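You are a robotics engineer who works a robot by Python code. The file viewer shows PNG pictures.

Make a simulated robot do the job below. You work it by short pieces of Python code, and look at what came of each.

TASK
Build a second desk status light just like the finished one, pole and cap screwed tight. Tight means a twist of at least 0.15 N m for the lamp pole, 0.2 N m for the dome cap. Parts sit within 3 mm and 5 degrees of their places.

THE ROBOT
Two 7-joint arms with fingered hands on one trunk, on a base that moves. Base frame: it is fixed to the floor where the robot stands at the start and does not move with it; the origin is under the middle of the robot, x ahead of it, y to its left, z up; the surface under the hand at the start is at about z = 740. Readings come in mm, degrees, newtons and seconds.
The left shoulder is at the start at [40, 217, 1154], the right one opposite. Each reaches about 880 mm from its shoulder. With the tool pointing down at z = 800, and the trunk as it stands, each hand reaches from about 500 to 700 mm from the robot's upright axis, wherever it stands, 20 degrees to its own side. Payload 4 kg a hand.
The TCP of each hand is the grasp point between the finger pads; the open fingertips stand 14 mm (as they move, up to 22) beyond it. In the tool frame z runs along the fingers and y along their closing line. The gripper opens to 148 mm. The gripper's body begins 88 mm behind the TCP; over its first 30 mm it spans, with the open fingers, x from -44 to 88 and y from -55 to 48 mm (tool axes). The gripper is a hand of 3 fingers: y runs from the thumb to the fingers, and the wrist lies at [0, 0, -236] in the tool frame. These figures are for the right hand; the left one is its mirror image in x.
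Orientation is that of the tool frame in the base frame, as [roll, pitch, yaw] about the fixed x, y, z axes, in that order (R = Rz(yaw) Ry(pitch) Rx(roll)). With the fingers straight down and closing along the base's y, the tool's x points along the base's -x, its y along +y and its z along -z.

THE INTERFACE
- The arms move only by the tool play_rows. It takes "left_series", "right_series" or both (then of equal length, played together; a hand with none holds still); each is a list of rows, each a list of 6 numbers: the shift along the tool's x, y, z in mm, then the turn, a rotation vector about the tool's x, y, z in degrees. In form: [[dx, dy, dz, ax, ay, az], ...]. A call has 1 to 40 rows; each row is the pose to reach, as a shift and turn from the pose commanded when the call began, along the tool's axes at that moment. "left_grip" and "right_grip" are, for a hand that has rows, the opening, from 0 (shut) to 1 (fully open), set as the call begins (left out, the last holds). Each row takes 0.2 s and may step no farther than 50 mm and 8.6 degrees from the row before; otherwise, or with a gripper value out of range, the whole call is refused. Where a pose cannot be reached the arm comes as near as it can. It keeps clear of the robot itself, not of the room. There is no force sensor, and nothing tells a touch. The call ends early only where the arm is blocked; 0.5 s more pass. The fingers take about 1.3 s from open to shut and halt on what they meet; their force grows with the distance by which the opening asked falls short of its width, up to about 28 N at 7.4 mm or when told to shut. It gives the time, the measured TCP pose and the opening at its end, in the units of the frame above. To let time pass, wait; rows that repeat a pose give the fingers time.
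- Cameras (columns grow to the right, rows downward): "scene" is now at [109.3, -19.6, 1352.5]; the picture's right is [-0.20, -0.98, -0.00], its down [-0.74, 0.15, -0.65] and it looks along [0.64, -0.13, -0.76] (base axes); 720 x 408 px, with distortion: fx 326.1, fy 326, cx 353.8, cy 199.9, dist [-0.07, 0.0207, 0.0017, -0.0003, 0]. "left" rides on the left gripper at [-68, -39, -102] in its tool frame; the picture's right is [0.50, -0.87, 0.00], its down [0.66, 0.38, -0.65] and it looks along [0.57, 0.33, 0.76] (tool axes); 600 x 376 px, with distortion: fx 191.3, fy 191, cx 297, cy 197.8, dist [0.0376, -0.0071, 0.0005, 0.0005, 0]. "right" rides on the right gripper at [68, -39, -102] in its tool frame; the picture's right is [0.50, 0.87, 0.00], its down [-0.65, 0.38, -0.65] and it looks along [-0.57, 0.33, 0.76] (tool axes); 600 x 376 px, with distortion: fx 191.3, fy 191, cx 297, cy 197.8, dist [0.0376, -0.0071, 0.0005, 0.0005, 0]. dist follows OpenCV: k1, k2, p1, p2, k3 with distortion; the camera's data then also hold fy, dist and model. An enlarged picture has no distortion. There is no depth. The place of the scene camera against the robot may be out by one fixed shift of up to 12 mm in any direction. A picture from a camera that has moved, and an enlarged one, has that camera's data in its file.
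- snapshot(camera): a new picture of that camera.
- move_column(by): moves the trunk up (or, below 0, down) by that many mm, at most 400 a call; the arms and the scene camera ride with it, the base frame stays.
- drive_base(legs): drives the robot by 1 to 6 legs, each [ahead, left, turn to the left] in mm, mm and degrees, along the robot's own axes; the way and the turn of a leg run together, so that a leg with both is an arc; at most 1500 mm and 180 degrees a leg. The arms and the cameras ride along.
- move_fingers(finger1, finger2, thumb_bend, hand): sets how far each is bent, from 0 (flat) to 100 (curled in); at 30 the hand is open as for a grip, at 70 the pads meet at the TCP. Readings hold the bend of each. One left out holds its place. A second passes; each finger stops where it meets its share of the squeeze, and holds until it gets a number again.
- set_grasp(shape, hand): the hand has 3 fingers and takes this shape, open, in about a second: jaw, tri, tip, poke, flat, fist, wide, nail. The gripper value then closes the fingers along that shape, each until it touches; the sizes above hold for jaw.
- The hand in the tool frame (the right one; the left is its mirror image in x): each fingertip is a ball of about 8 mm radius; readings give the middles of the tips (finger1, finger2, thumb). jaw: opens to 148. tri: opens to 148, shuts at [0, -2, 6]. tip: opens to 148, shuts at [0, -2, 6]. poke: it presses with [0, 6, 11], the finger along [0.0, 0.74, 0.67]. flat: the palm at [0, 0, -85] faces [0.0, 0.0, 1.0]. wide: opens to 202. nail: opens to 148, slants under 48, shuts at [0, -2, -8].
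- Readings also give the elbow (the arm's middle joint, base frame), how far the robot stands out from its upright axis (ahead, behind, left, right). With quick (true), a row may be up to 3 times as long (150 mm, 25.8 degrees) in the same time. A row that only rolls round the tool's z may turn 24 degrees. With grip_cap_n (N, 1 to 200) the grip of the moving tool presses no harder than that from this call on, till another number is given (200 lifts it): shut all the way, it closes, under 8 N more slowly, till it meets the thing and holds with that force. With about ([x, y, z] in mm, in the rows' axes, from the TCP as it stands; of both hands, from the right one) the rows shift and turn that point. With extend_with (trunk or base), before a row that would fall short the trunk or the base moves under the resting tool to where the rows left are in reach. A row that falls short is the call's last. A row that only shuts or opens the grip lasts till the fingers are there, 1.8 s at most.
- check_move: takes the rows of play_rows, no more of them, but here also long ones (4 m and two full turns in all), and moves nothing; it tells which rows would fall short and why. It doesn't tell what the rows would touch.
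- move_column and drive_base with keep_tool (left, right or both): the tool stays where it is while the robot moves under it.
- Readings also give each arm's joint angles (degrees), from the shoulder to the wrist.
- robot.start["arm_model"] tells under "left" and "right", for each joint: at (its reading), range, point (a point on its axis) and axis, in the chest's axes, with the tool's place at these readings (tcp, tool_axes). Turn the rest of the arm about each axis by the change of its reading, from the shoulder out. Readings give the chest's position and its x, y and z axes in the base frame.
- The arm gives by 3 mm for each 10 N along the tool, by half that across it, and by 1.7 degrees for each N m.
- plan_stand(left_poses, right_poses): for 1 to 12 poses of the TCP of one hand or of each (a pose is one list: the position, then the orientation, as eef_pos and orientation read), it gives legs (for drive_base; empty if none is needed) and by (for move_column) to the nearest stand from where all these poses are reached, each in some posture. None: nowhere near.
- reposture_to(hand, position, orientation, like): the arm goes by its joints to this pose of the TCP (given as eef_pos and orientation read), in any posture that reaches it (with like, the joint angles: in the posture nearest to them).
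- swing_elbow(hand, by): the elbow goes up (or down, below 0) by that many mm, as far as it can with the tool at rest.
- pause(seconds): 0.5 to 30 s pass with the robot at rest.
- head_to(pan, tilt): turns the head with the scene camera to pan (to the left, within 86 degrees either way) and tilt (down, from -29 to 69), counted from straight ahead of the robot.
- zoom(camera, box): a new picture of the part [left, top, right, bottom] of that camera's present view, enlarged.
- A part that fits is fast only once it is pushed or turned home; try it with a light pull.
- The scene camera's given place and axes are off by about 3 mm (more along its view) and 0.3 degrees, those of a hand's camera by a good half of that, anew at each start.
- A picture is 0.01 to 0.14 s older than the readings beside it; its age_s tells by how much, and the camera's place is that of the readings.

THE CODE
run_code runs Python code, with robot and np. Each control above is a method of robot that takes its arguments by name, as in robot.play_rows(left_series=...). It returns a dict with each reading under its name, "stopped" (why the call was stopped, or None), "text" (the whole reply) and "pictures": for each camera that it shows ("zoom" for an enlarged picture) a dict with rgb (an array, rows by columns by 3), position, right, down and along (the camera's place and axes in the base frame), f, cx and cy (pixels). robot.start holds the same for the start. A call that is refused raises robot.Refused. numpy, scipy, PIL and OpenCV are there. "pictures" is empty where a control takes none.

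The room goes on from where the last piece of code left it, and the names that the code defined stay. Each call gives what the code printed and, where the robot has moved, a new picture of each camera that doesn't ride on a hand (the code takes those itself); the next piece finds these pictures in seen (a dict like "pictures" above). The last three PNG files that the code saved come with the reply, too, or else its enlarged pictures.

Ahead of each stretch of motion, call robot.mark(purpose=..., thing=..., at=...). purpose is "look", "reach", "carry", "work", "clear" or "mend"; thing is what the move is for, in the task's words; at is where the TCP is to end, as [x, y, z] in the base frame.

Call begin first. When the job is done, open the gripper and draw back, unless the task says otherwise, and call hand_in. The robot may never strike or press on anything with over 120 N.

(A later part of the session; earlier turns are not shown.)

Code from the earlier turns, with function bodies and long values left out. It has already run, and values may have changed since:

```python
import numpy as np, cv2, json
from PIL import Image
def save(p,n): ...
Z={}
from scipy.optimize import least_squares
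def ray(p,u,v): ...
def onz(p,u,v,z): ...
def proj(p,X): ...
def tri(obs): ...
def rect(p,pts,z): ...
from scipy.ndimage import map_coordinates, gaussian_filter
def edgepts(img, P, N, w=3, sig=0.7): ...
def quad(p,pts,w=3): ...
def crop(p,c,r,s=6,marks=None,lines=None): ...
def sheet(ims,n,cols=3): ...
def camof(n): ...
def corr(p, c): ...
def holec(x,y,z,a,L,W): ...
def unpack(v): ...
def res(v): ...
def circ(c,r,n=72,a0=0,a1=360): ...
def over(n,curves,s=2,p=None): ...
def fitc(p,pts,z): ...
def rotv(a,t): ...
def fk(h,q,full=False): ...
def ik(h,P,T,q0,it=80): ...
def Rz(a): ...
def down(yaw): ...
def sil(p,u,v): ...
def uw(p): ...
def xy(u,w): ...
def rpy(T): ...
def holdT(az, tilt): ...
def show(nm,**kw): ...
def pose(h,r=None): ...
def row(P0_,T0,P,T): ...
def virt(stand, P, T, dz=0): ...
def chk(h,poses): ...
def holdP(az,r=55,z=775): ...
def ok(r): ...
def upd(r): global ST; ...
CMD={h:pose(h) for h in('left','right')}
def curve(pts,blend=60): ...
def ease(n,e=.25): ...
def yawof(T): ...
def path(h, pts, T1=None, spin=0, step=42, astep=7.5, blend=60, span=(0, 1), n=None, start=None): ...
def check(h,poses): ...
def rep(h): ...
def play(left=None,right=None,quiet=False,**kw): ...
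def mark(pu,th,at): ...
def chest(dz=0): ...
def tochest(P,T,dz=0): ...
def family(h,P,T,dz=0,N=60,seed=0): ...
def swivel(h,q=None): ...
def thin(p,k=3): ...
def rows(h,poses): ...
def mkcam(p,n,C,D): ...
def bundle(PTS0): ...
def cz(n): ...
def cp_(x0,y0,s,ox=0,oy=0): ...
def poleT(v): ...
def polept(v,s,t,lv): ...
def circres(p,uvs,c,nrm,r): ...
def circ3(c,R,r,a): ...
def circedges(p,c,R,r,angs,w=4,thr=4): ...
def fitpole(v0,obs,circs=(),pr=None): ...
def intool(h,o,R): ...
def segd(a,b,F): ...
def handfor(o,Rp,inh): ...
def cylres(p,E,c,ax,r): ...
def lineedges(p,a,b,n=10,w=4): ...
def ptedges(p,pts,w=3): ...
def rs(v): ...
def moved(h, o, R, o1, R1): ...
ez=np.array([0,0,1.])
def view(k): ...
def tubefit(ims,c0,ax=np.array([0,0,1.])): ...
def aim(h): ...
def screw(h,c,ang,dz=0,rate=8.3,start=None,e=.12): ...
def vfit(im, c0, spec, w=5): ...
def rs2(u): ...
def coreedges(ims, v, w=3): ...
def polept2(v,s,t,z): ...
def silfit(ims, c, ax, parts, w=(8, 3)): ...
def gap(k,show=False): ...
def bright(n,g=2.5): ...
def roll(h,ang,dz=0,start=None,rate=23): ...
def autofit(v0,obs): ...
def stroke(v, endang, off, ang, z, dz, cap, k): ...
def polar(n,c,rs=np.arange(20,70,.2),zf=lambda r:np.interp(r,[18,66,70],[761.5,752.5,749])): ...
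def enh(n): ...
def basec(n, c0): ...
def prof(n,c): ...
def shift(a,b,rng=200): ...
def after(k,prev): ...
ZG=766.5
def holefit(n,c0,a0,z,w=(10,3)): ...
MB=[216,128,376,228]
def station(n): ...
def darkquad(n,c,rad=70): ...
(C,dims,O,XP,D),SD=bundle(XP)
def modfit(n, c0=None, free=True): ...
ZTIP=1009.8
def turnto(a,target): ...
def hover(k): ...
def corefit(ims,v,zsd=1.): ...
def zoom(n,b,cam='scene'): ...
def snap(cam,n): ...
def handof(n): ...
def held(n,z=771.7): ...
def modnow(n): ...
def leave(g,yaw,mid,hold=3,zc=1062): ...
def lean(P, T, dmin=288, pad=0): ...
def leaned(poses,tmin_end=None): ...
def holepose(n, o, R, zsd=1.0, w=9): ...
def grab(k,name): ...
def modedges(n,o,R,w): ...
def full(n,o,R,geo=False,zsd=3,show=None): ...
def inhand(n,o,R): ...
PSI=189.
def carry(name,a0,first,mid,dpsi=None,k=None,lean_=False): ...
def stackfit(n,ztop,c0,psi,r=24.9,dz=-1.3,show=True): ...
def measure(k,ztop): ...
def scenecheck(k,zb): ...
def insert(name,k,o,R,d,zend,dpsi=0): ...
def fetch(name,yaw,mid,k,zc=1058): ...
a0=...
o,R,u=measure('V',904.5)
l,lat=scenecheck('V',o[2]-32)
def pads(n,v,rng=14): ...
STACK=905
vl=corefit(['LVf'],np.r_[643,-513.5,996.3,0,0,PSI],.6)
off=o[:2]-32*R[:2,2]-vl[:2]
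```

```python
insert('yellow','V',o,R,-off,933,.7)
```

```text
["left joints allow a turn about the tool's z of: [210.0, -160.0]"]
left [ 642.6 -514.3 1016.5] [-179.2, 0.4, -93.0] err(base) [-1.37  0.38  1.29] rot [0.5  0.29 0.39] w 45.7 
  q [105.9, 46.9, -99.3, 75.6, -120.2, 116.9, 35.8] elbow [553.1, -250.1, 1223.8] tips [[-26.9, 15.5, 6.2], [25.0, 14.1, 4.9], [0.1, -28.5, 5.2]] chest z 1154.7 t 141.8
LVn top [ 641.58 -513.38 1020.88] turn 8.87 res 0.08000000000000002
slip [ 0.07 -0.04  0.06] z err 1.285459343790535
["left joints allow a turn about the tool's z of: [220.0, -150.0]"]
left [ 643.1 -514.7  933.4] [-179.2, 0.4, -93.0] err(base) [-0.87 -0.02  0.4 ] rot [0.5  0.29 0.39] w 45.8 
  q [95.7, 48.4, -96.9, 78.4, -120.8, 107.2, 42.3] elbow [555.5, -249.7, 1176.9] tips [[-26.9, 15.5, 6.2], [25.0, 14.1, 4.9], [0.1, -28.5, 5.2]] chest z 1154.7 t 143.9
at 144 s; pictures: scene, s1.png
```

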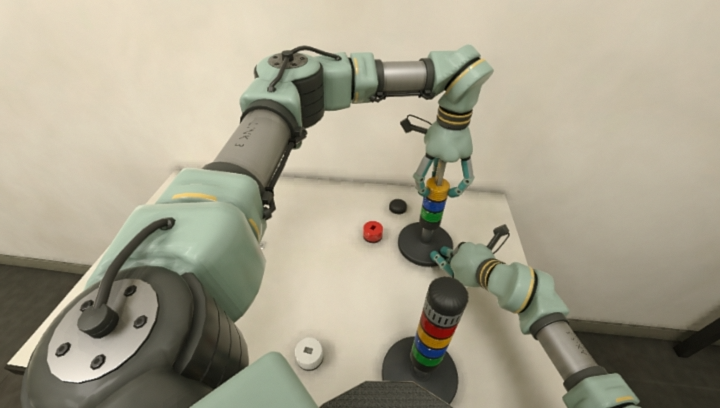

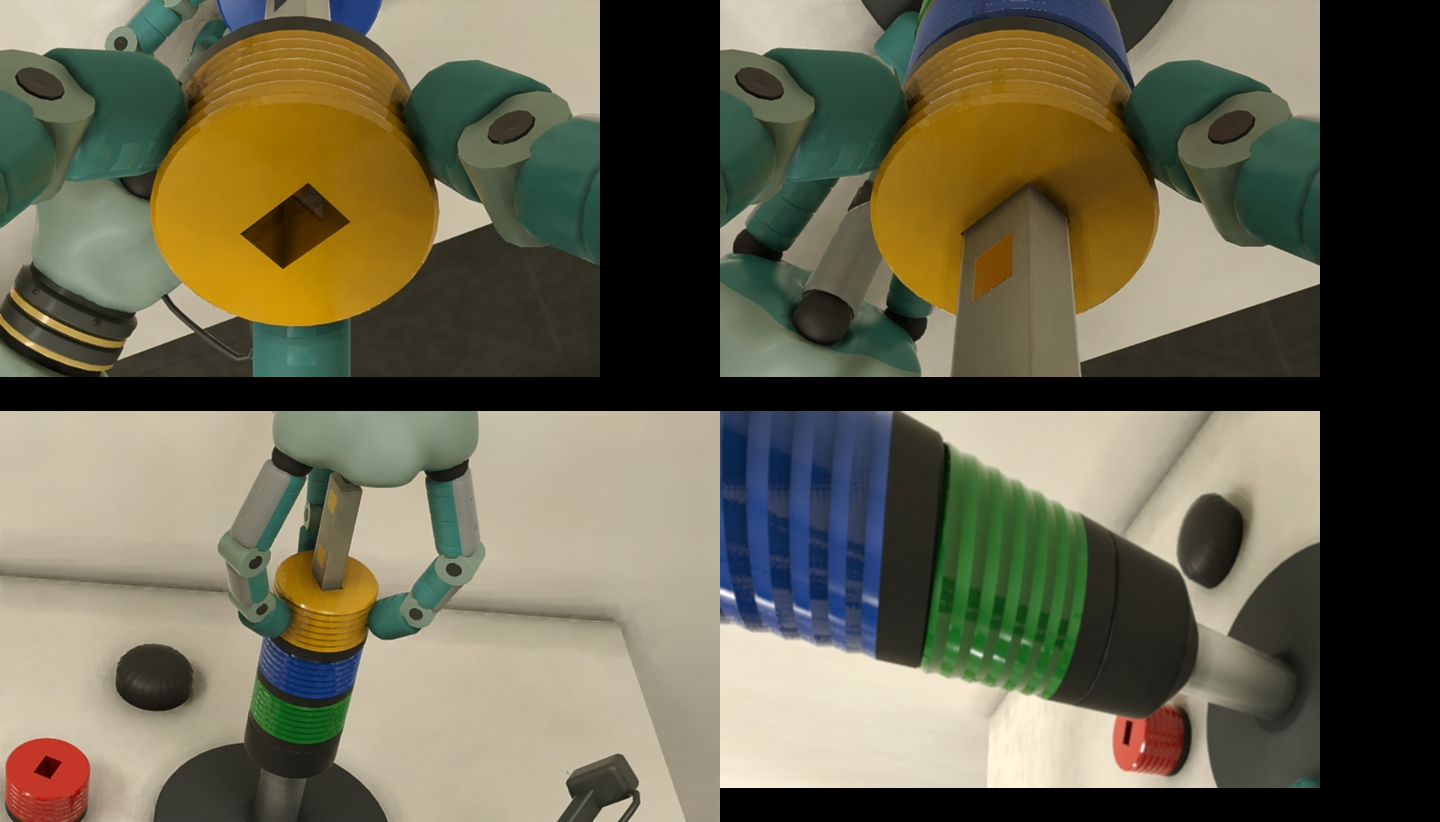

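```python
def fetch2(name,yaw,way,blend,k,op=.55,span=(.15,.7)):
    g=np.r_[O[name][:2],ZG]+[1.5,1.2,-.5]; p0,T0=CMD['left']; sp=(yaw-yawof(T0)+180)%360-180
    pa=path('left',way(p0,g)+[g],down(yaw),spin=sp,blend=blend,span=span,step=38); c1=check('left',pa); print(len(pa),c1)
    for p,T in pa: print(p.round(),end=' ')
    if not c1.startswith('every'): return
    mark('clear','placed module',CMD['left'][0]); play(left=[CMD['left']],left_grip=op,quiet=True)
    mark('reach',name+' module',g); play(left=pa)
    zoom(f'L{k}m',MB,'left'); P,T=handof(f'L{k}m'); o,R,q=holepose(f'L{k}m',np.r_[O[name][:2],771.7],Rz(O[name][2])); print('offset from hand',o-P)
    zoom(f'S{k}t',[345,140,505,260])
    sheet([Image.fromarray(Z[n]['rgb']) for n in[f'L{k}m',f'S{k}t']],'s2',2); return o-P
off=fetch2('red',232,lambda p0,g:[np.r_[p0[:2],1056],np.r_[g[:2],1050]],[26,55],'W',op=.52)
if off is not None and np.linalg.norm(off[:2])<5: INH,a0=grab('X','red')
```

```text
17 every row is in reach
[ 644. -515.  943.] [ 644. -515.  961.] [ 644. -515.  988.] [ 644. -515. 1024.] [ 647. -500. 1054.] [ 655. -465. 1054.] [ 664. -429. 1052.] [ 671. -397. 1037.] [ 674. -384. 1003.] [ 674. -384.  967.] [ 674. -384.  930.] [ 674. -384.  893.] [ 674. -384.  857.] [ 674. -384.  821.] [ 674. -384.  794.] [ 674. -384.  776.] [ 674. -384.  766.] ["left joints allow a turn about the tool's z of: [220.0, -150.0]"]
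["left joints allow a turn about the tool's z of: [180.0, -170.0]"]
left [ 674.2 -385.3  768.8] [-179.6, -0.3, -128.2] err(base) [ 0.42 -1.37  2.8 ] rot [0.4 0.3 0.2] w 76.6 
  q [79.2, 62.8, -102.3, 81.5, -114.2, 79.3, 8.6] elbow [551.3, -150.4, 1112.1] tips [[-40.0, 22.9, 5.8], [40.5, 23.2, 5.8], [0.1, -45.4, 6.6]] chest z 1154.7 t 149.8
LWm top [ 674.55 -383.21  772.03] turn 150.46 res 0.2
offset from hand [1.74 0.71 4.11]
["left joints allow a turn about the tool's z of: [180.0, -170.0]"]
left [ 672.7 -386.   767.2] [-179.6, -0.3, -128.2] err(base) [-1.08 -2.07  1.2 ] rot [0.4 0.3 0.2] w 44.9 
  q [79.1, 62.8, -102.3, 81.6, -114.3, 79.1, 8.7] elbow [551.3, -153.5, 1113.3] tips [[-25.7, 15.5, 5.9], [27.2, 16.3, 5.7], [-0.3, -28.7, 4.5]] chest z 1154.7 t 151.6
LXm top [ 671.24 -385.26  772.43] turn 148.48 res 0.16000000000000003
in tool [ 0.61 -0.31 -5.26]
at 152 s; pictures: scene, s2.png, s1.png
```

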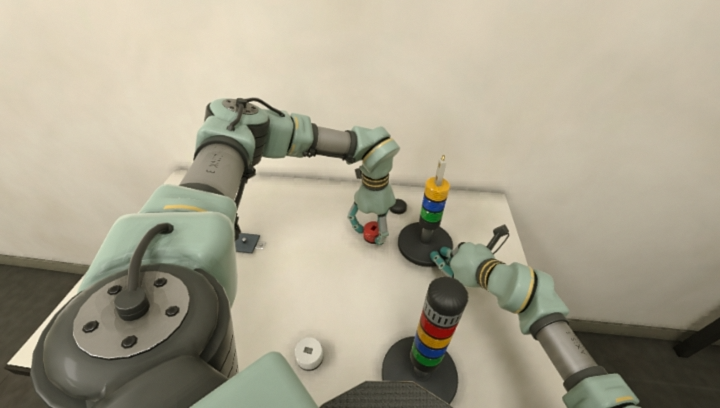

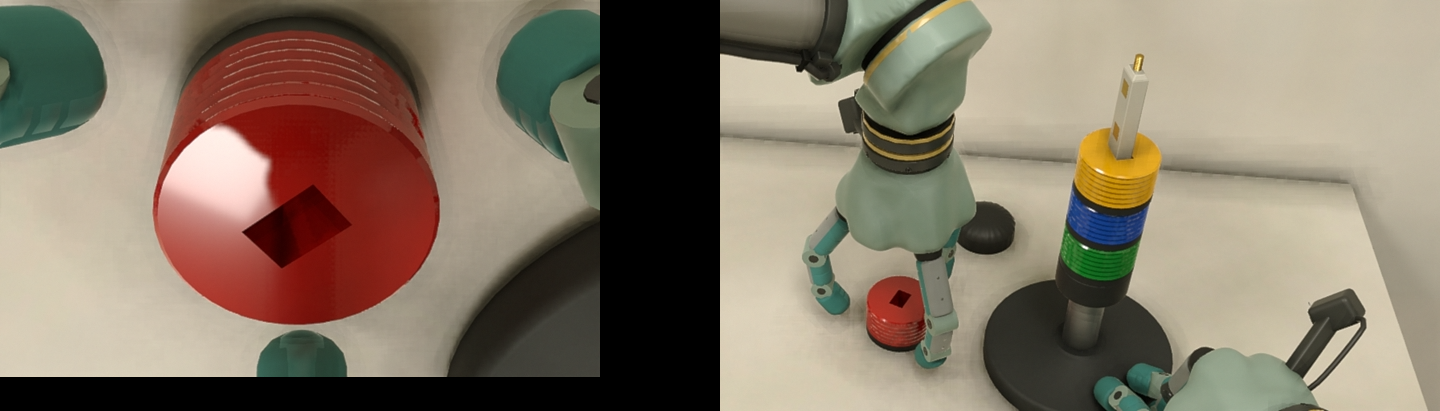

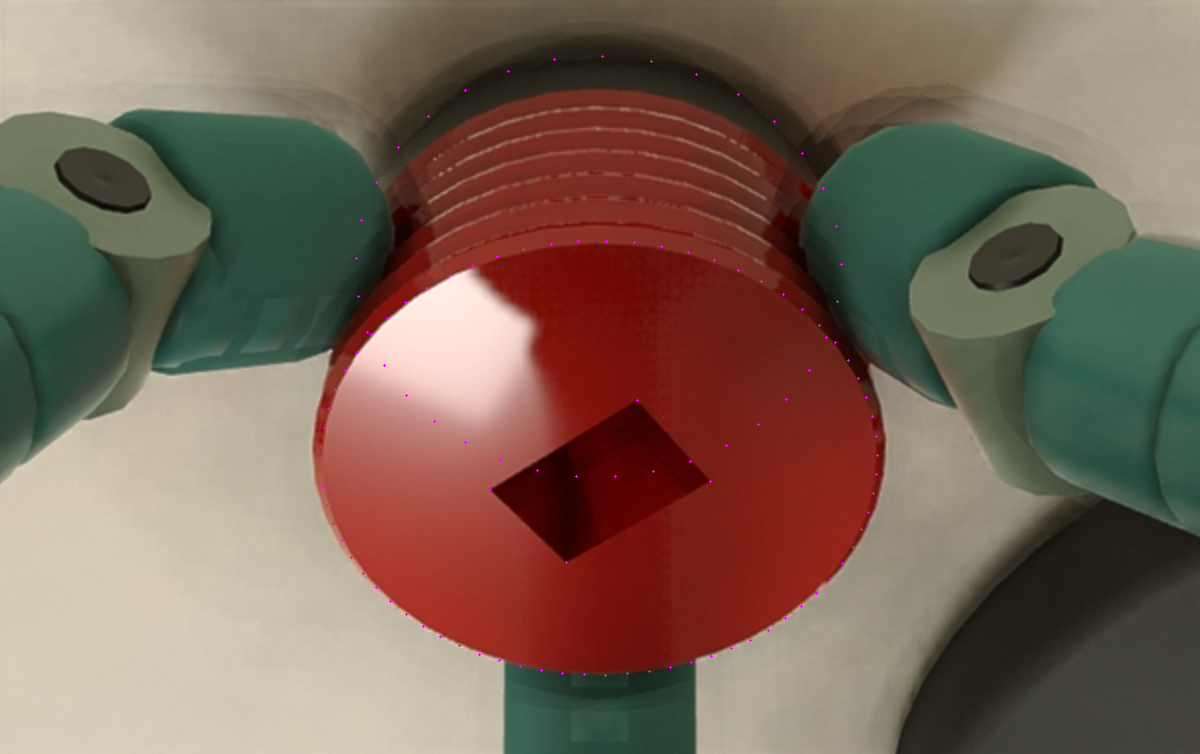

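```python
o,R=full('LXm',np.r_[O['red'][:2],771.7],Rz(a0),zsd=1.5); INH=inhand('LXm',o,R); a0=yawof(R)
BL=np.array([642.6,-513.4]); dpsi=turnto(a0,PSI); Ph,Th=handfor([*BL,ZTIP+9+32],Rz(a0+dpsi),INH); Ph=Ph+[1.,.5,-1]; g=CMD['left'][0]
pa=path('left',[np.r_[g[:2],1066],Ph+[0,0,16],Ph],Th,spin=dpsi,blend=[60,14],span=(.15,.9),astep=6.5,step=38); c1=check('left',pa); print(dpsi,len(pa),c1)
for p,T in pa: print(p.round(),end=' ')
if c1.startswith('every'):
    mark('carry','red module',Ph); play(left=pa); hover('Y'); STACK=937
    P,T=handof('LYm'); o,R=full('LYm',P+T@INH[0],T@INH[1],zsd=1.5); print(o-32*R[:,2])
    l,lat=scenecheck('Y',o[2]-32)
    vl=corefit(['LYf'],np.r_[643,-513.5,996.3,0,0,PSI],.6); off=o[:2]-32*R[:2,2]-vl[:2]; print('off by pads',off,'lateral',off@l)
```

```text
LXm top [ 671.29 -385.24  772.5 ] turn 148.53 res 0.12
  full: top [ 671.16 -385.29  772.32] turn 148.5 lean [-0.22 -0.21] [] med 0.31
40.49792656033247 14 every row is in reach
[ 674. -384.  777.] [ 674. -384.  798.] [ 674. -384.  829.] [ 674. -384.  866.] [ 674. -384.  903.] [ 674. -384.  939.] [ 674. -384.  976.] [ 674. -384. 1012.] [ 671. -395. 1046.] [ 664. -426. 1063.] [ 655. -461. 1063.] [ 648. -492. 1061.] [ 644. -510. 1055.] [ 643. -512. 1045.] ["left joints allow a turn about the tool's z of: [210.0, -150.0]"]
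left [ 641.5 -513.4 1045.9] [-179.7, -0.6, -87.7] err(base) [-1.84 -1.12  1.25] rot [ 0.02 -0.03  0.07] w 45.1 
  q [108.1, 46.9, -97.7, 74.2, -121.5, 121.2, 37.5] elbow [550.7, -247.5, 1236.3] tips [[-25.3, 13.7, 5.9], [26.8, 15.9, 5.2], [-0.3, -28.7, 4.5]] chest z 1154.2 t 155.1
LYm top [ 642.07 -513.44 1049.33] turn 7.98 res 0.08000000000000002
  full: top [ 642.04 -513.5  1049.27] turn 8.04 lean [-0.22  0.14] [] med 0.26
[ 642.17 -513.58 1017.27]
['SYt'] 2 pads: core [ 641.41 -514.68  996.    188.79] rms 0.42
scene: lateral off -1.39 along 1.18
Traceback (most recent call last):
  File "code92", line 10, in <module>
    vl=corefit(['LYf'],np.r_[643,-513.5,996.3,0,0,PSI],.6); off=o[:2]-32*R[:2,2]-vl[:2]; print('off by pads',off,'lateral',off@l)
  File "code73", line 19, in corefit
    s=least_squares(rs,[*v[:3],v[5]],loss='soft_l1'); print(ims,len(ob),'pads: core',s.x,'rms',np.sqrt(np.mean(s.fun**2)).round(2)); return np.r_[s.x[:3],0,0,s.x[3]]
  File "code73", line 18, in rs
    o,R=poleT([*u[:3],0,0,u[3]]); return np.r_[np.concatenate([(proj(cz(n),o+X@R.T)-q).ravel() for n,X,q in ob]),(u[2]-v[2])/zsd*.7]
                                               ~~~~~~~~~~~~~~^^^^^^^^^^^^^^^^^^^^^^^^^^^^^^^^^^^^^^^^^^^^^^^^^^^
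ValueError: need at least one array to concatenate
at 155 s; pictures: scene, s1.png
```

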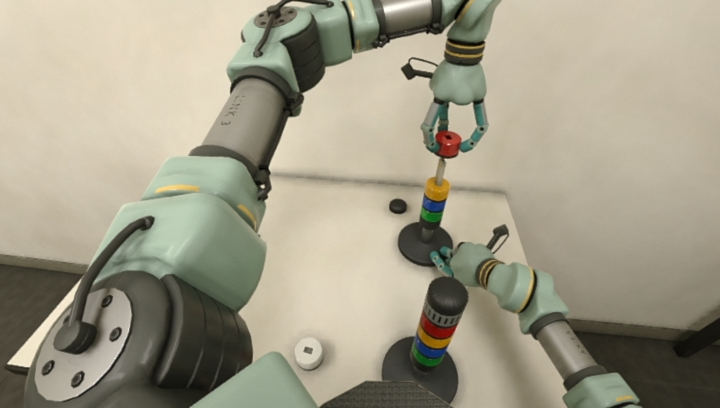

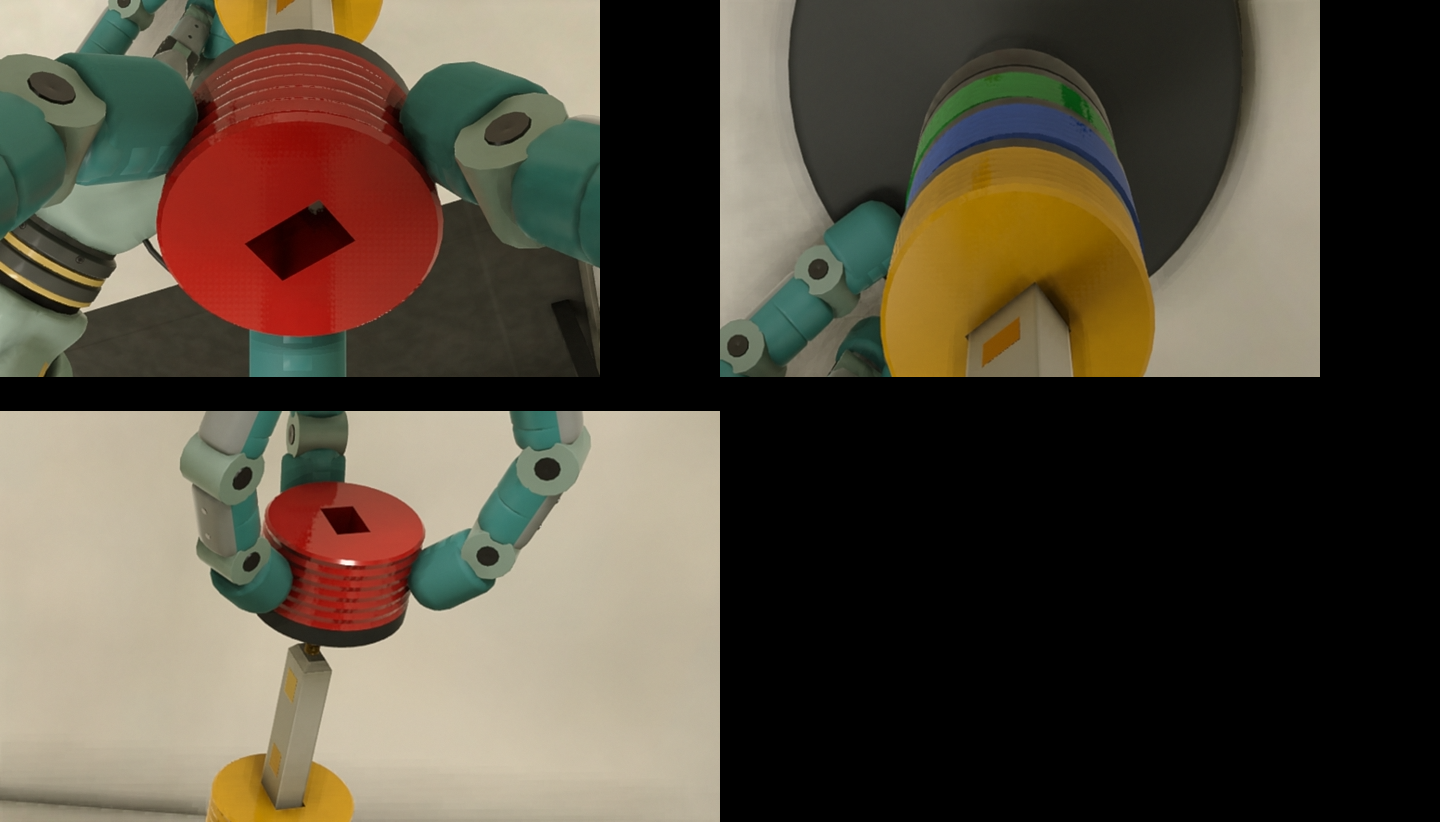

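```python
zoom('LYg',[246,88,346,151],'left')
vl=corefit(['LYg'],np.r_[643,-513.5,996.3,0,0,PSI],.6); off=o[:2]-32*R[:2,2]-vl[:2]; print('off by pads',off,'lateral',off@l)
```

```text
['LYg'] 1 pads: core [ 643.39 -512.21  996.17  188.71] rms 0.25
off by pads [-1.22 -1.37] lateral -1.678124118181186
at 155 s; pictures: 419_zoom.png
```

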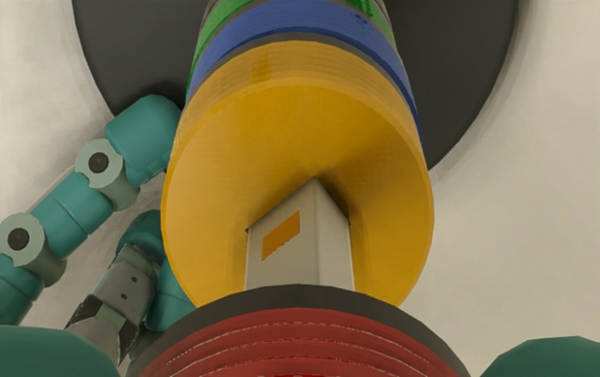

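```python
insert('red','Y',o,R,np.array([1.15,1.25]),961.5,.7)
```

```text
["left joints allow a turn about the tool's z of: [210.0, -150.0]"]
left [ 641.8 -512.4 1014.1] [-179.7, -0.6, -87.3] err(base) [-2.76 -1.32 -0.28] rot [0.17 0.08 0.37] w 45.1 
  q [104.3, 48.3, -96.3, 76.5, -121.6, 117.7, 41.0] elbow [551.8, -245.9, 1215.4] tips [[-25.3, 13.7, 5.9], [26.8, 15.9, 5.2], [-0.3, -28.7, 4.5]] chest z 1154.2 t 157.1
LYn top [ 643.45 -511.91 1020.63] turn 8.57 res 0.08000000000000002
slip [-0.19 -0.21 -0.18] z err -0.281729056559584
["left joints allow a turn about the tool's z of: [220.0, -150.0]"]
left [ 643.3 -512.6  965.1] [-179.6, -0.8, -87.2] err(base) [-1.26 -1.52  3.6 ] rot [0.27 0.28 0.27] w 45.6 
  q [97.9, 49.3, -94.6, 78.7, -121.9, 111.6, 45.4] elbow [556.6, -239.3, 1188.3] tips [[-25.4, 13.7, 4.1], [26.8, 15.9, 5.2], [-0.3, -28.7, 4.5]] chest z 1154.3 t 158.6
at 159 s; pictures: scene, s1.png
```

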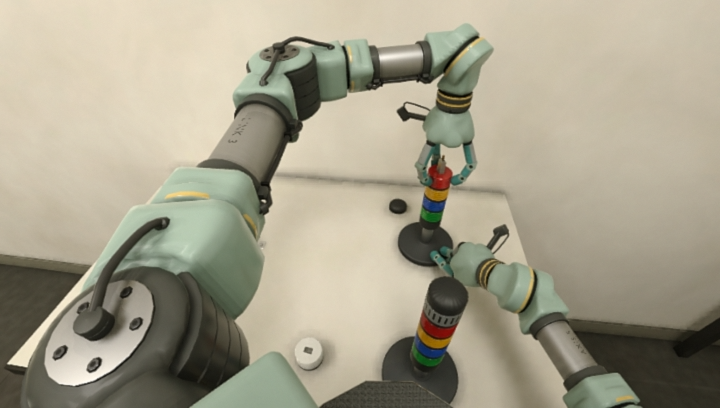

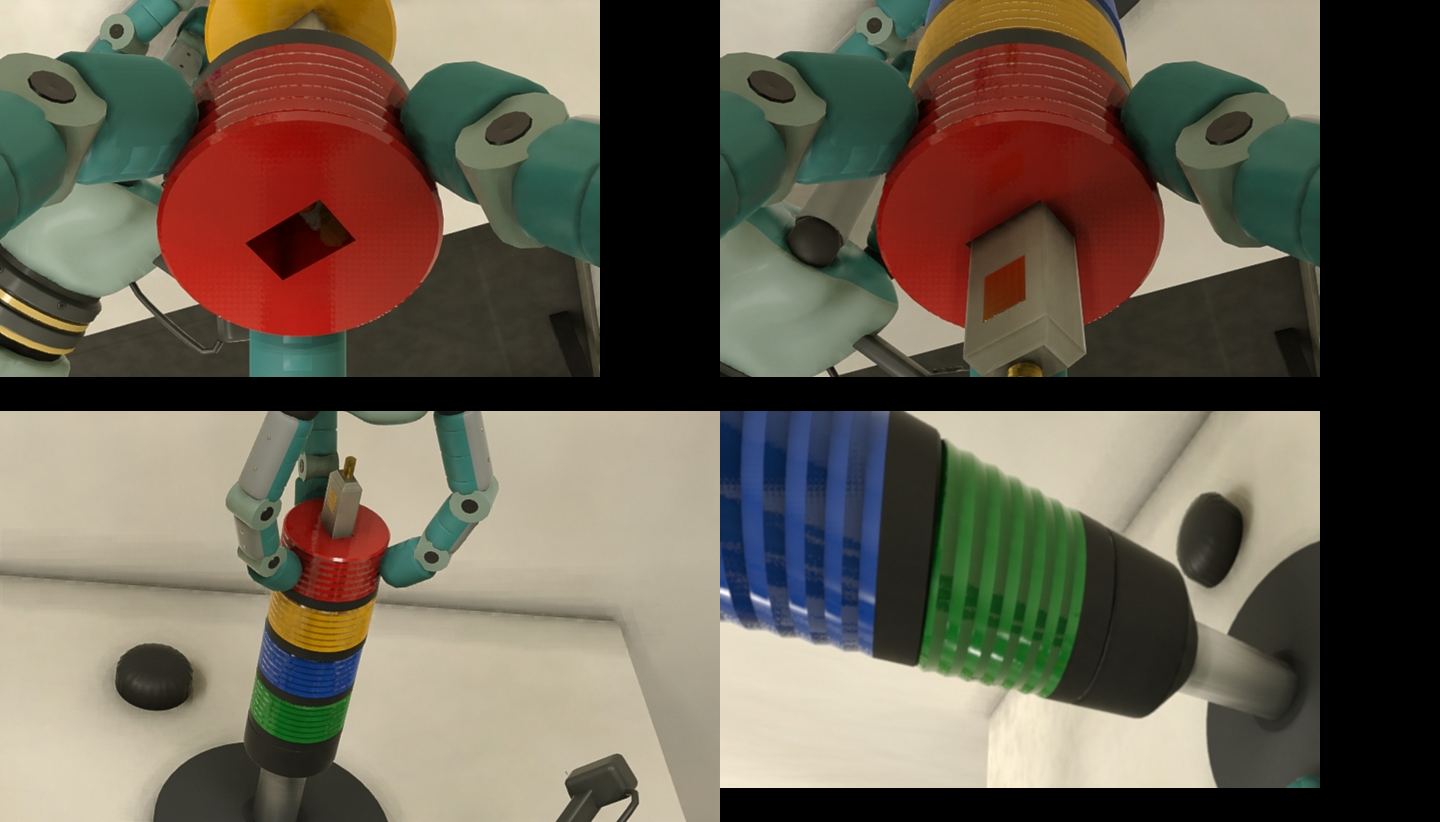

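```python
g=np.r_[O['grey'][:2],ZG]; p0,T0=CMD['left']
way=lambda p0,g:[np.r_[p0[:2],1056],(620,-140,940),g+[12,-10,70]]
pa=path('left',way(p0,g)+[g],down(320),spin=(320-yawof(T0))%360,blend=[26,200,45],span=(.15,.85),step=42); print(len(pa),check('left',pa))
for p,T in pa: print(p.round(),end=' ')
```

```text
25 every row is in reach
[ 645. -511.  971.] [ 645. -511.  987.] [ 645. -511. 1010.] [ 644. -510. 1040.] [ 642. -479. 1046.] [ 640. -440. 1034.] [ 637. -400. 1021.] [ 635. -360. 1009.] [ 632. -321.  997.] [ 628. -281.  984.] [ 623. -242.  971.] [ 616. -203.  958.] [ 606. -165.  945.] [ 595. -127.  932.] [581. -90. 919.] [565. -54. 906.] [547. -19. 892.] [527.  15. 879.] [507.  49. 866.] [486.  83. 853.] [469. 110. 836.] [459. 125. 813.] [454. 130. 792.] [451. 132. 776.] [450. 134. 766.]
at 159 s; pictures: scene
```

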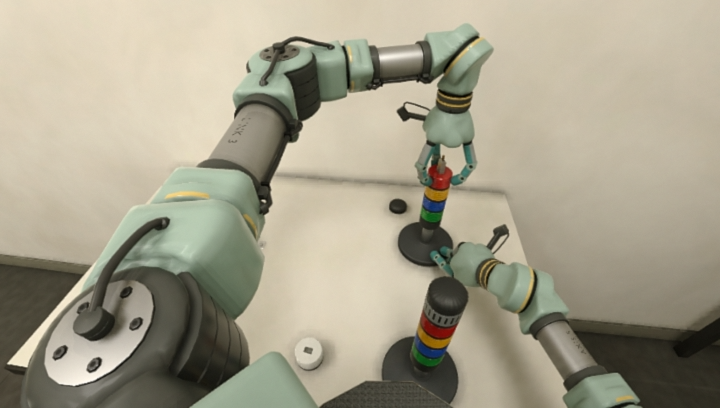

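```python
off=fetch2('grey',320,lambda p0,g:[np.r_[p0[:2],1064],(620,-140,940),g+[6,-5,72]],[24,200,42],'a',op=.58,span=(.15,.85))
if off is not None and np.linalg.norm(off[:2])<5: INH,a0=grab('b','grey')
```

```text
28 every row is in reach
[ 645. -511.  970.] [ 645. -511.  984.] [ 645. -511. 1003.] [ 645. -511. 1028.] [ 644. -505. 1056.] [ 642. -472. 1051.] [ 640. -436. 1039.] [ 637. -400. 1027.] [ 635. -364. 1015.] [ 632. -328. 1003.] [ 629. -292.  991.] [ 625. -256.  979.] [ 619. -221.  966.] [ 611. -186.  954.] [ 602. -151.  942.] [ 591. -117.  930.] [578. -83. 918.] [563. -50. 906.] [546. -19. 894.] [528.  12. 882.] [509.  43. 871.] [491.  74. 859.] [473. 103. 848.] [461. 123. 829.] [455. 131. 807.] [453. 133. 788.] [452. 134. 774.] [451. 135. 766.] ["left joints allow a turn about the tool's z of: [220.0, -150.0]"]
["left joints allow a turn about the tool's z of: [220.0, -140.0]"]
left [451.  134.7 764.6] [180.0, -0.4, -40.1] err(base) [-0.12 -0.13 -1.4 ] rot [-0.   0.4  0.1] w 84.3 
  q [100.0, 145.9, -115.8, 102.1, -127.5, 85.6, 34.8] elbow [182.0, 150.4, 1092.9] tips [[-44.3, 24.9, 5.7], [44.0, 26.5, 5.4], [1.0, -50.0, 4.7]] chest z 1155.5 t 166.9
Lam top [448.63 135.58 771.41] turn 80.57 res 0.12
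offset from hand [-2.26  1.26  7.74]
["left joints allow a turn about the tool's z of: [220.0, -140.0]"]
left [451.3 134.6 764.5] [180.0, -0.4, -40.1] err(base) [ 0.18 -0.23 -1.5 ] rot [-0.   0.4  0.1] w 45.8 
  q [100.0, 145.9, -115.7, 102.1, -127.6, 85.6, 34.8] elbow [182.0, 150.4, 1092.9] tips [[-25.6, 14.9, 5.1], [27.1, 14.7, 5.1], [0.2, -28.9, 5.2]] chest z 1155.5 t 169.5
Lbm top [451.58 134.77 771.96] turn 81.35 res 0.2
in tool [ 0.12 -0.67 -8.39]
at 170 s; pictures: scene, s2.png, s1.png
```

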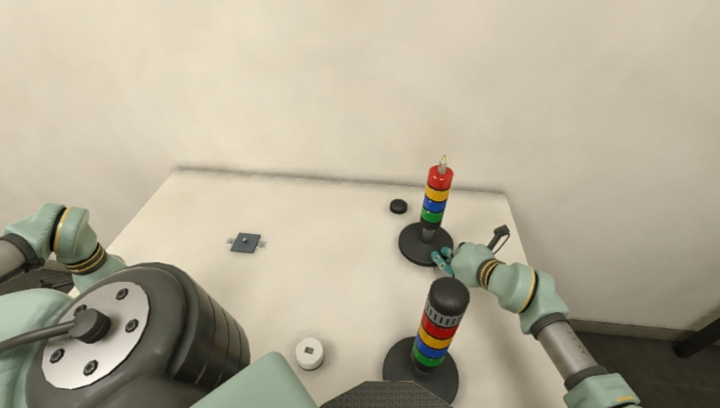

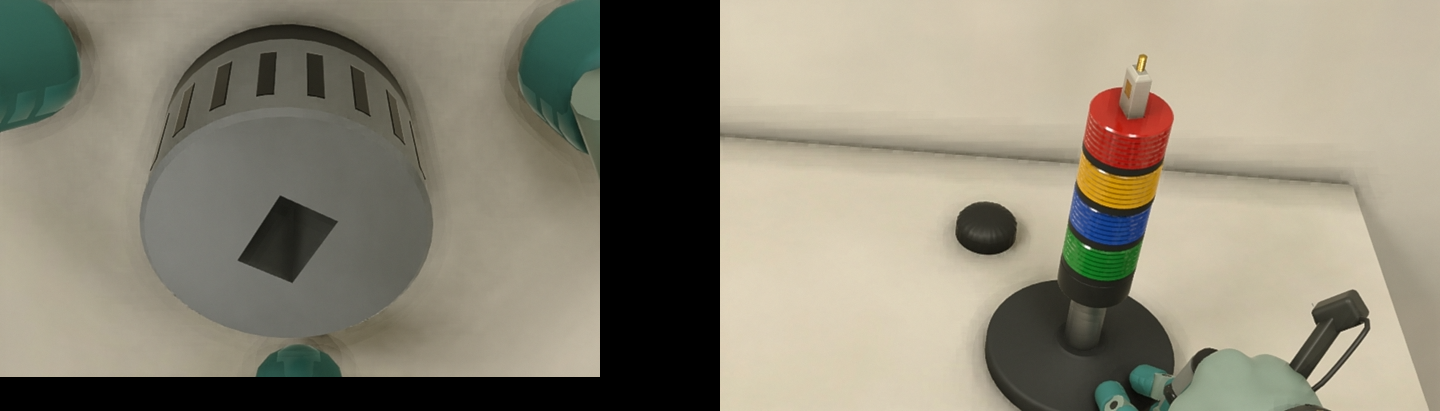

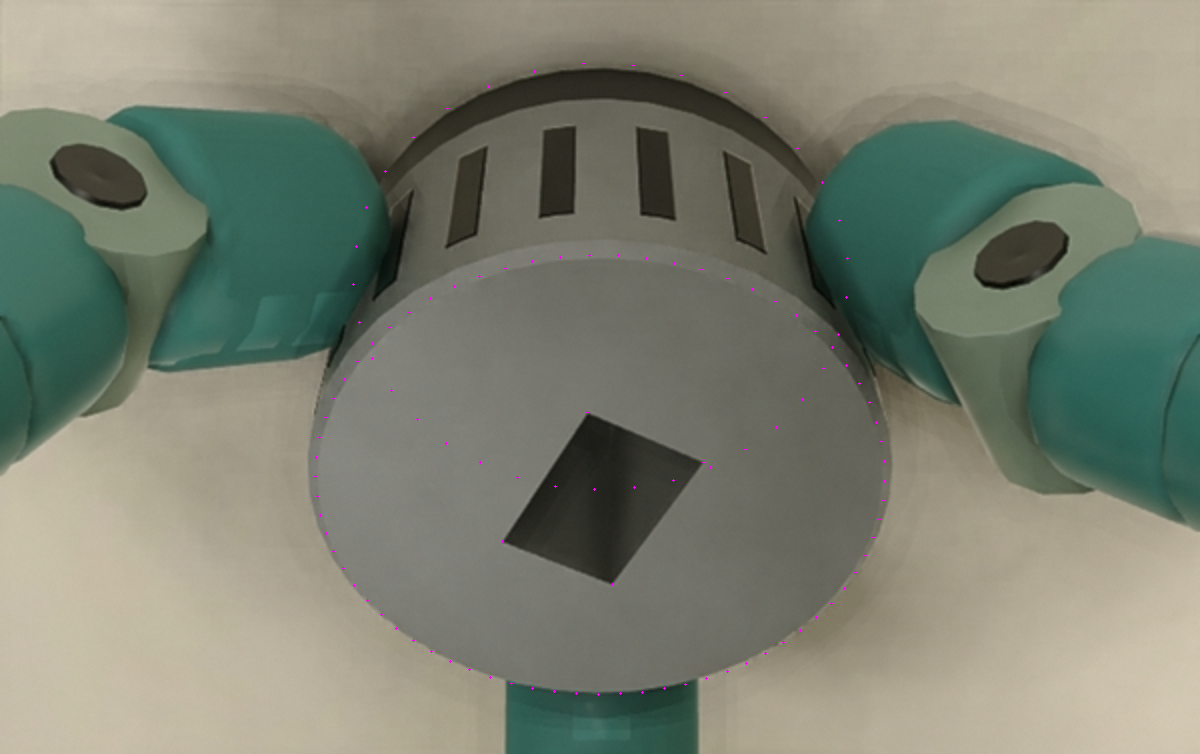

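```python
o,R=full('Lbm',np.r_[O['grey'][:2],771.7],Rz(a0),zsd=1.5); INH=inhand('Lbm',o,R)
BL=np.array([643.2,-512.6])
pa=carry('grey',yawof(R),[8,-8,60],(620,-140,930),k='c')
STACK=969; P,T=handof('Lcm'); o,R=full('Lcm',P+T@INH[0],T@INH[1],zsd=1.5); print(o-32*R[:,2])
zoom('Lcg',[246,88,346,151],'left')
try: l,lat=scenecheck('c',o[2]-32)
except Exception as e: print(e)
sheet([Image.fromarray(Z['Lcg']['rgb'])],'s2')
```

```text
Lbm top [451.58 134.76 771.94] turn 81.34 res 0.16000000000000003
  full: top [451.69 134.45 771.55] turn 81.26 lean [ 0.43 -0.02] [] med 0.26
-72.26173217751801 23 every row is in reach
["left joints allow a turn about the tool's z of: [190.0, -180.0]"]
left [ 640.3 -512.5 1044.2] [-179.9, -0.8, -112.6] err(base) [-3.91 -0.38  2.39] rot [-0.18  0.22  0.27] w 45.4 
  q [97.6, 46.8, -78.9, 74.3, -140.0, 135.6, 4.5] elbow [556.0, -258.1, 1196.3] tips [[-24.8, 15.1, 4.4], [27.1, 14.7, 5.1], [0.2, -28.9, 5.2]] chest z 1154.8 t 174.7
Lcm top [ 642.7  -515.05 1050.7 ] turn 9.19 res 0.08000000000000002
  full: top [ 642.5  -515.2  1050.42] turn 9.16 lean [0.32 0.35] [] med 0.23
[ 642.33 -515.39 1018.42]
['Sct'] 1 pads: core [ 641.61 -514.75  996.    188.37] rms 0.74
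scene: lateral off -1.66 along -0.61
at 175 s; pictures: scene, s1.png, s2.png
```

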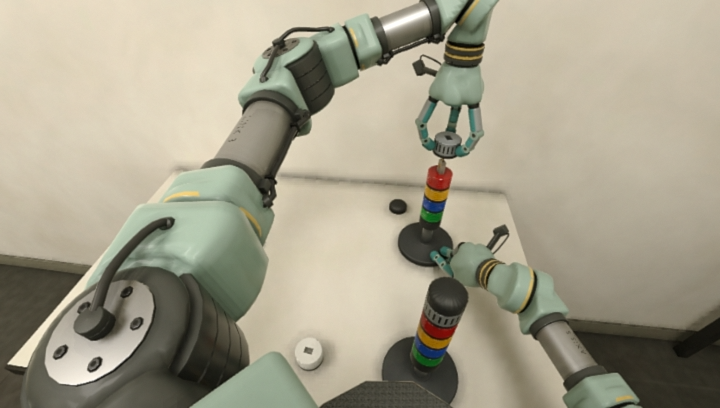

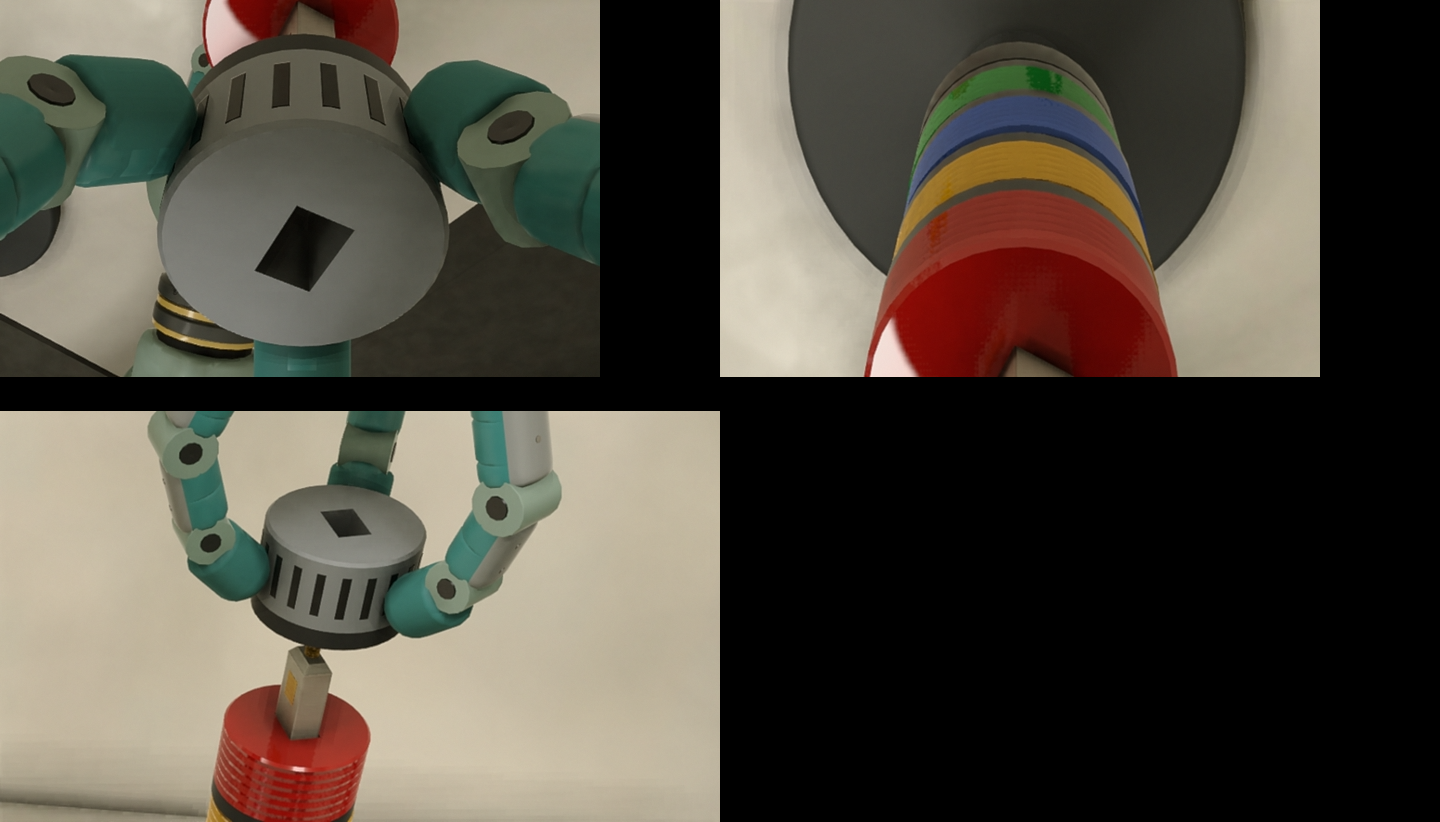

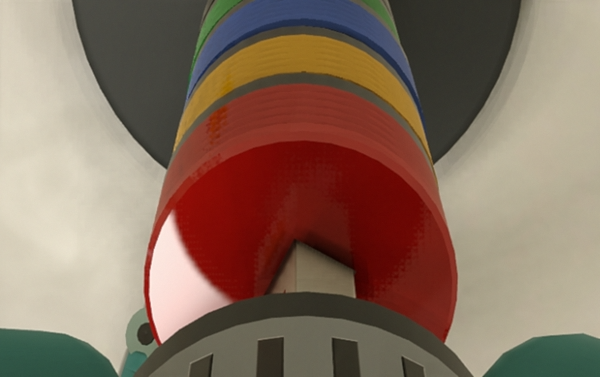

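```python
def topfit(n,ztop,c0,rt=23.9,zsd=1.):
    p=cz(n); u=np.r_[c0[:2],ztop]
    for w in(7,2.5):
        d=p['position']-u; az=np.degrees(np.arctan2(d[1],d[0]))
        E1=circedges(p,u,np.eye(3),rt,az+np.r_[-70:71:4],w,2); E2=circedges(p,u+[0,0,-27],np.eye(3),24.1,az+np.r_[-45:46:4],w,2); E3=circedges(p,u+[0,0,-1.3],np.eye(3),24.9,az+np.r_[80:116:3,-115:-79:3],w,6)
        s=least_squares(lambda u:np.r_[circres(p,E1,u,ez,rt),circres(p,E2,u+[0,0,-27],ez,24.1),circres(p,E3,u+[0,0,-1.3],ez,24.9),(u[2]-ztop)/zsd*3],u,loss='cauchy'); u=s.x
    print(n,'top',u,np.median(np.abs(s.fun)).round(2)); return u
u=topfit('Lcg',968.7,(643,-513.5)); off=o[:2]-32*R[:2,2]-u[:2]; print(off,'lateral',off@l); print('check on yellow',topfit('LYg',936.7,(643.4,-512.2)))
over('Lcg',[circ(u,23.9),circ(u+[0,0,-27],24.1),holec(*u,189,15,9.8)]).save('s1.png')
```

```text
Lcg top [ 644.02 -514.31  969.36] 0.44
[-1.69 -1.09] lateral -1.557680372661645
LYg top [ 642.83 -513.01  937.03] 0.35
check on yellow [ 642.83 -513.01  937.03]
at 175 s; pictures: s1.png
```

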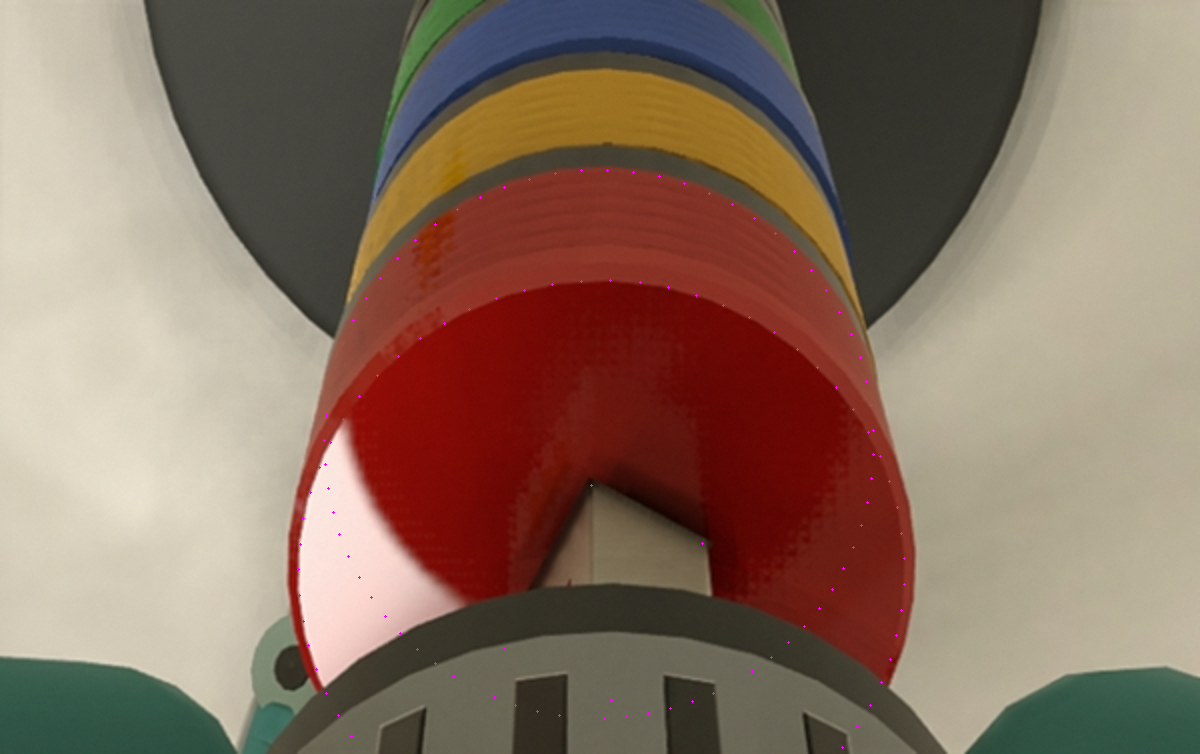

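```python
insert('grey','c',o,R,np.array([1.6,1.2]),990,-.2)
zoom('Scc',[345,175,465,243]); zoom('Rcc',[185,35,305,110],'right')
sheet([crop(Z['Scc'],(318,192),75,4),Image.fromarray(Z['Rcc']['rgb'])],'s2',2)
```

```text
["left joints allow a turn about the tool's z of: [190.0, -180.0]"]
left [ 644.  -512.6 1010.8] [-179.3, -0.6, -112.8] err(base) [-1.72 -1.58  0.41] rot [0.3  0.34 0.27] w 45.4 
  q [93.0, 47.9, -77.0, 76.6, -139.9, 131.5, 7.6] elbow [554.2, -250.9, 1175.2] tips [[-24.8, 15.1, 4.4], [27.1, 14.7, 5.1], [0.2, -28.9, 5.2]] chest z 1154.7 t 176.8
Lcn top [ 643.46 -513.22 1018.09] turn 8.98 res 0.08000000000000002
slip [-0.1  -0.06 -0.12] z err 0.41466715297303836
["left joints allow a turn about the tool's z of: [190.0, -170.0]"]
left [ 643.3 -512.9  993.1] [-179.3, -0.7, -112.8] err(base) [-2.42 -1.88  3.1 ] rot [0.3  0.44 0.27] w 45.6 
  q [90.4, 48.2, -76.0, 77.5, -139.7, 129.4, 9.3] elbow [557.6, -247.7, 1167.7] tips [[-25.0, 15.6, 6.6], [27.1, 14.7, 5.1], [0.2, -28.9, 5.2]] chest z 1154.8 t 177.9
at 178 s; pictures: scene, s1.png, s2.png
```

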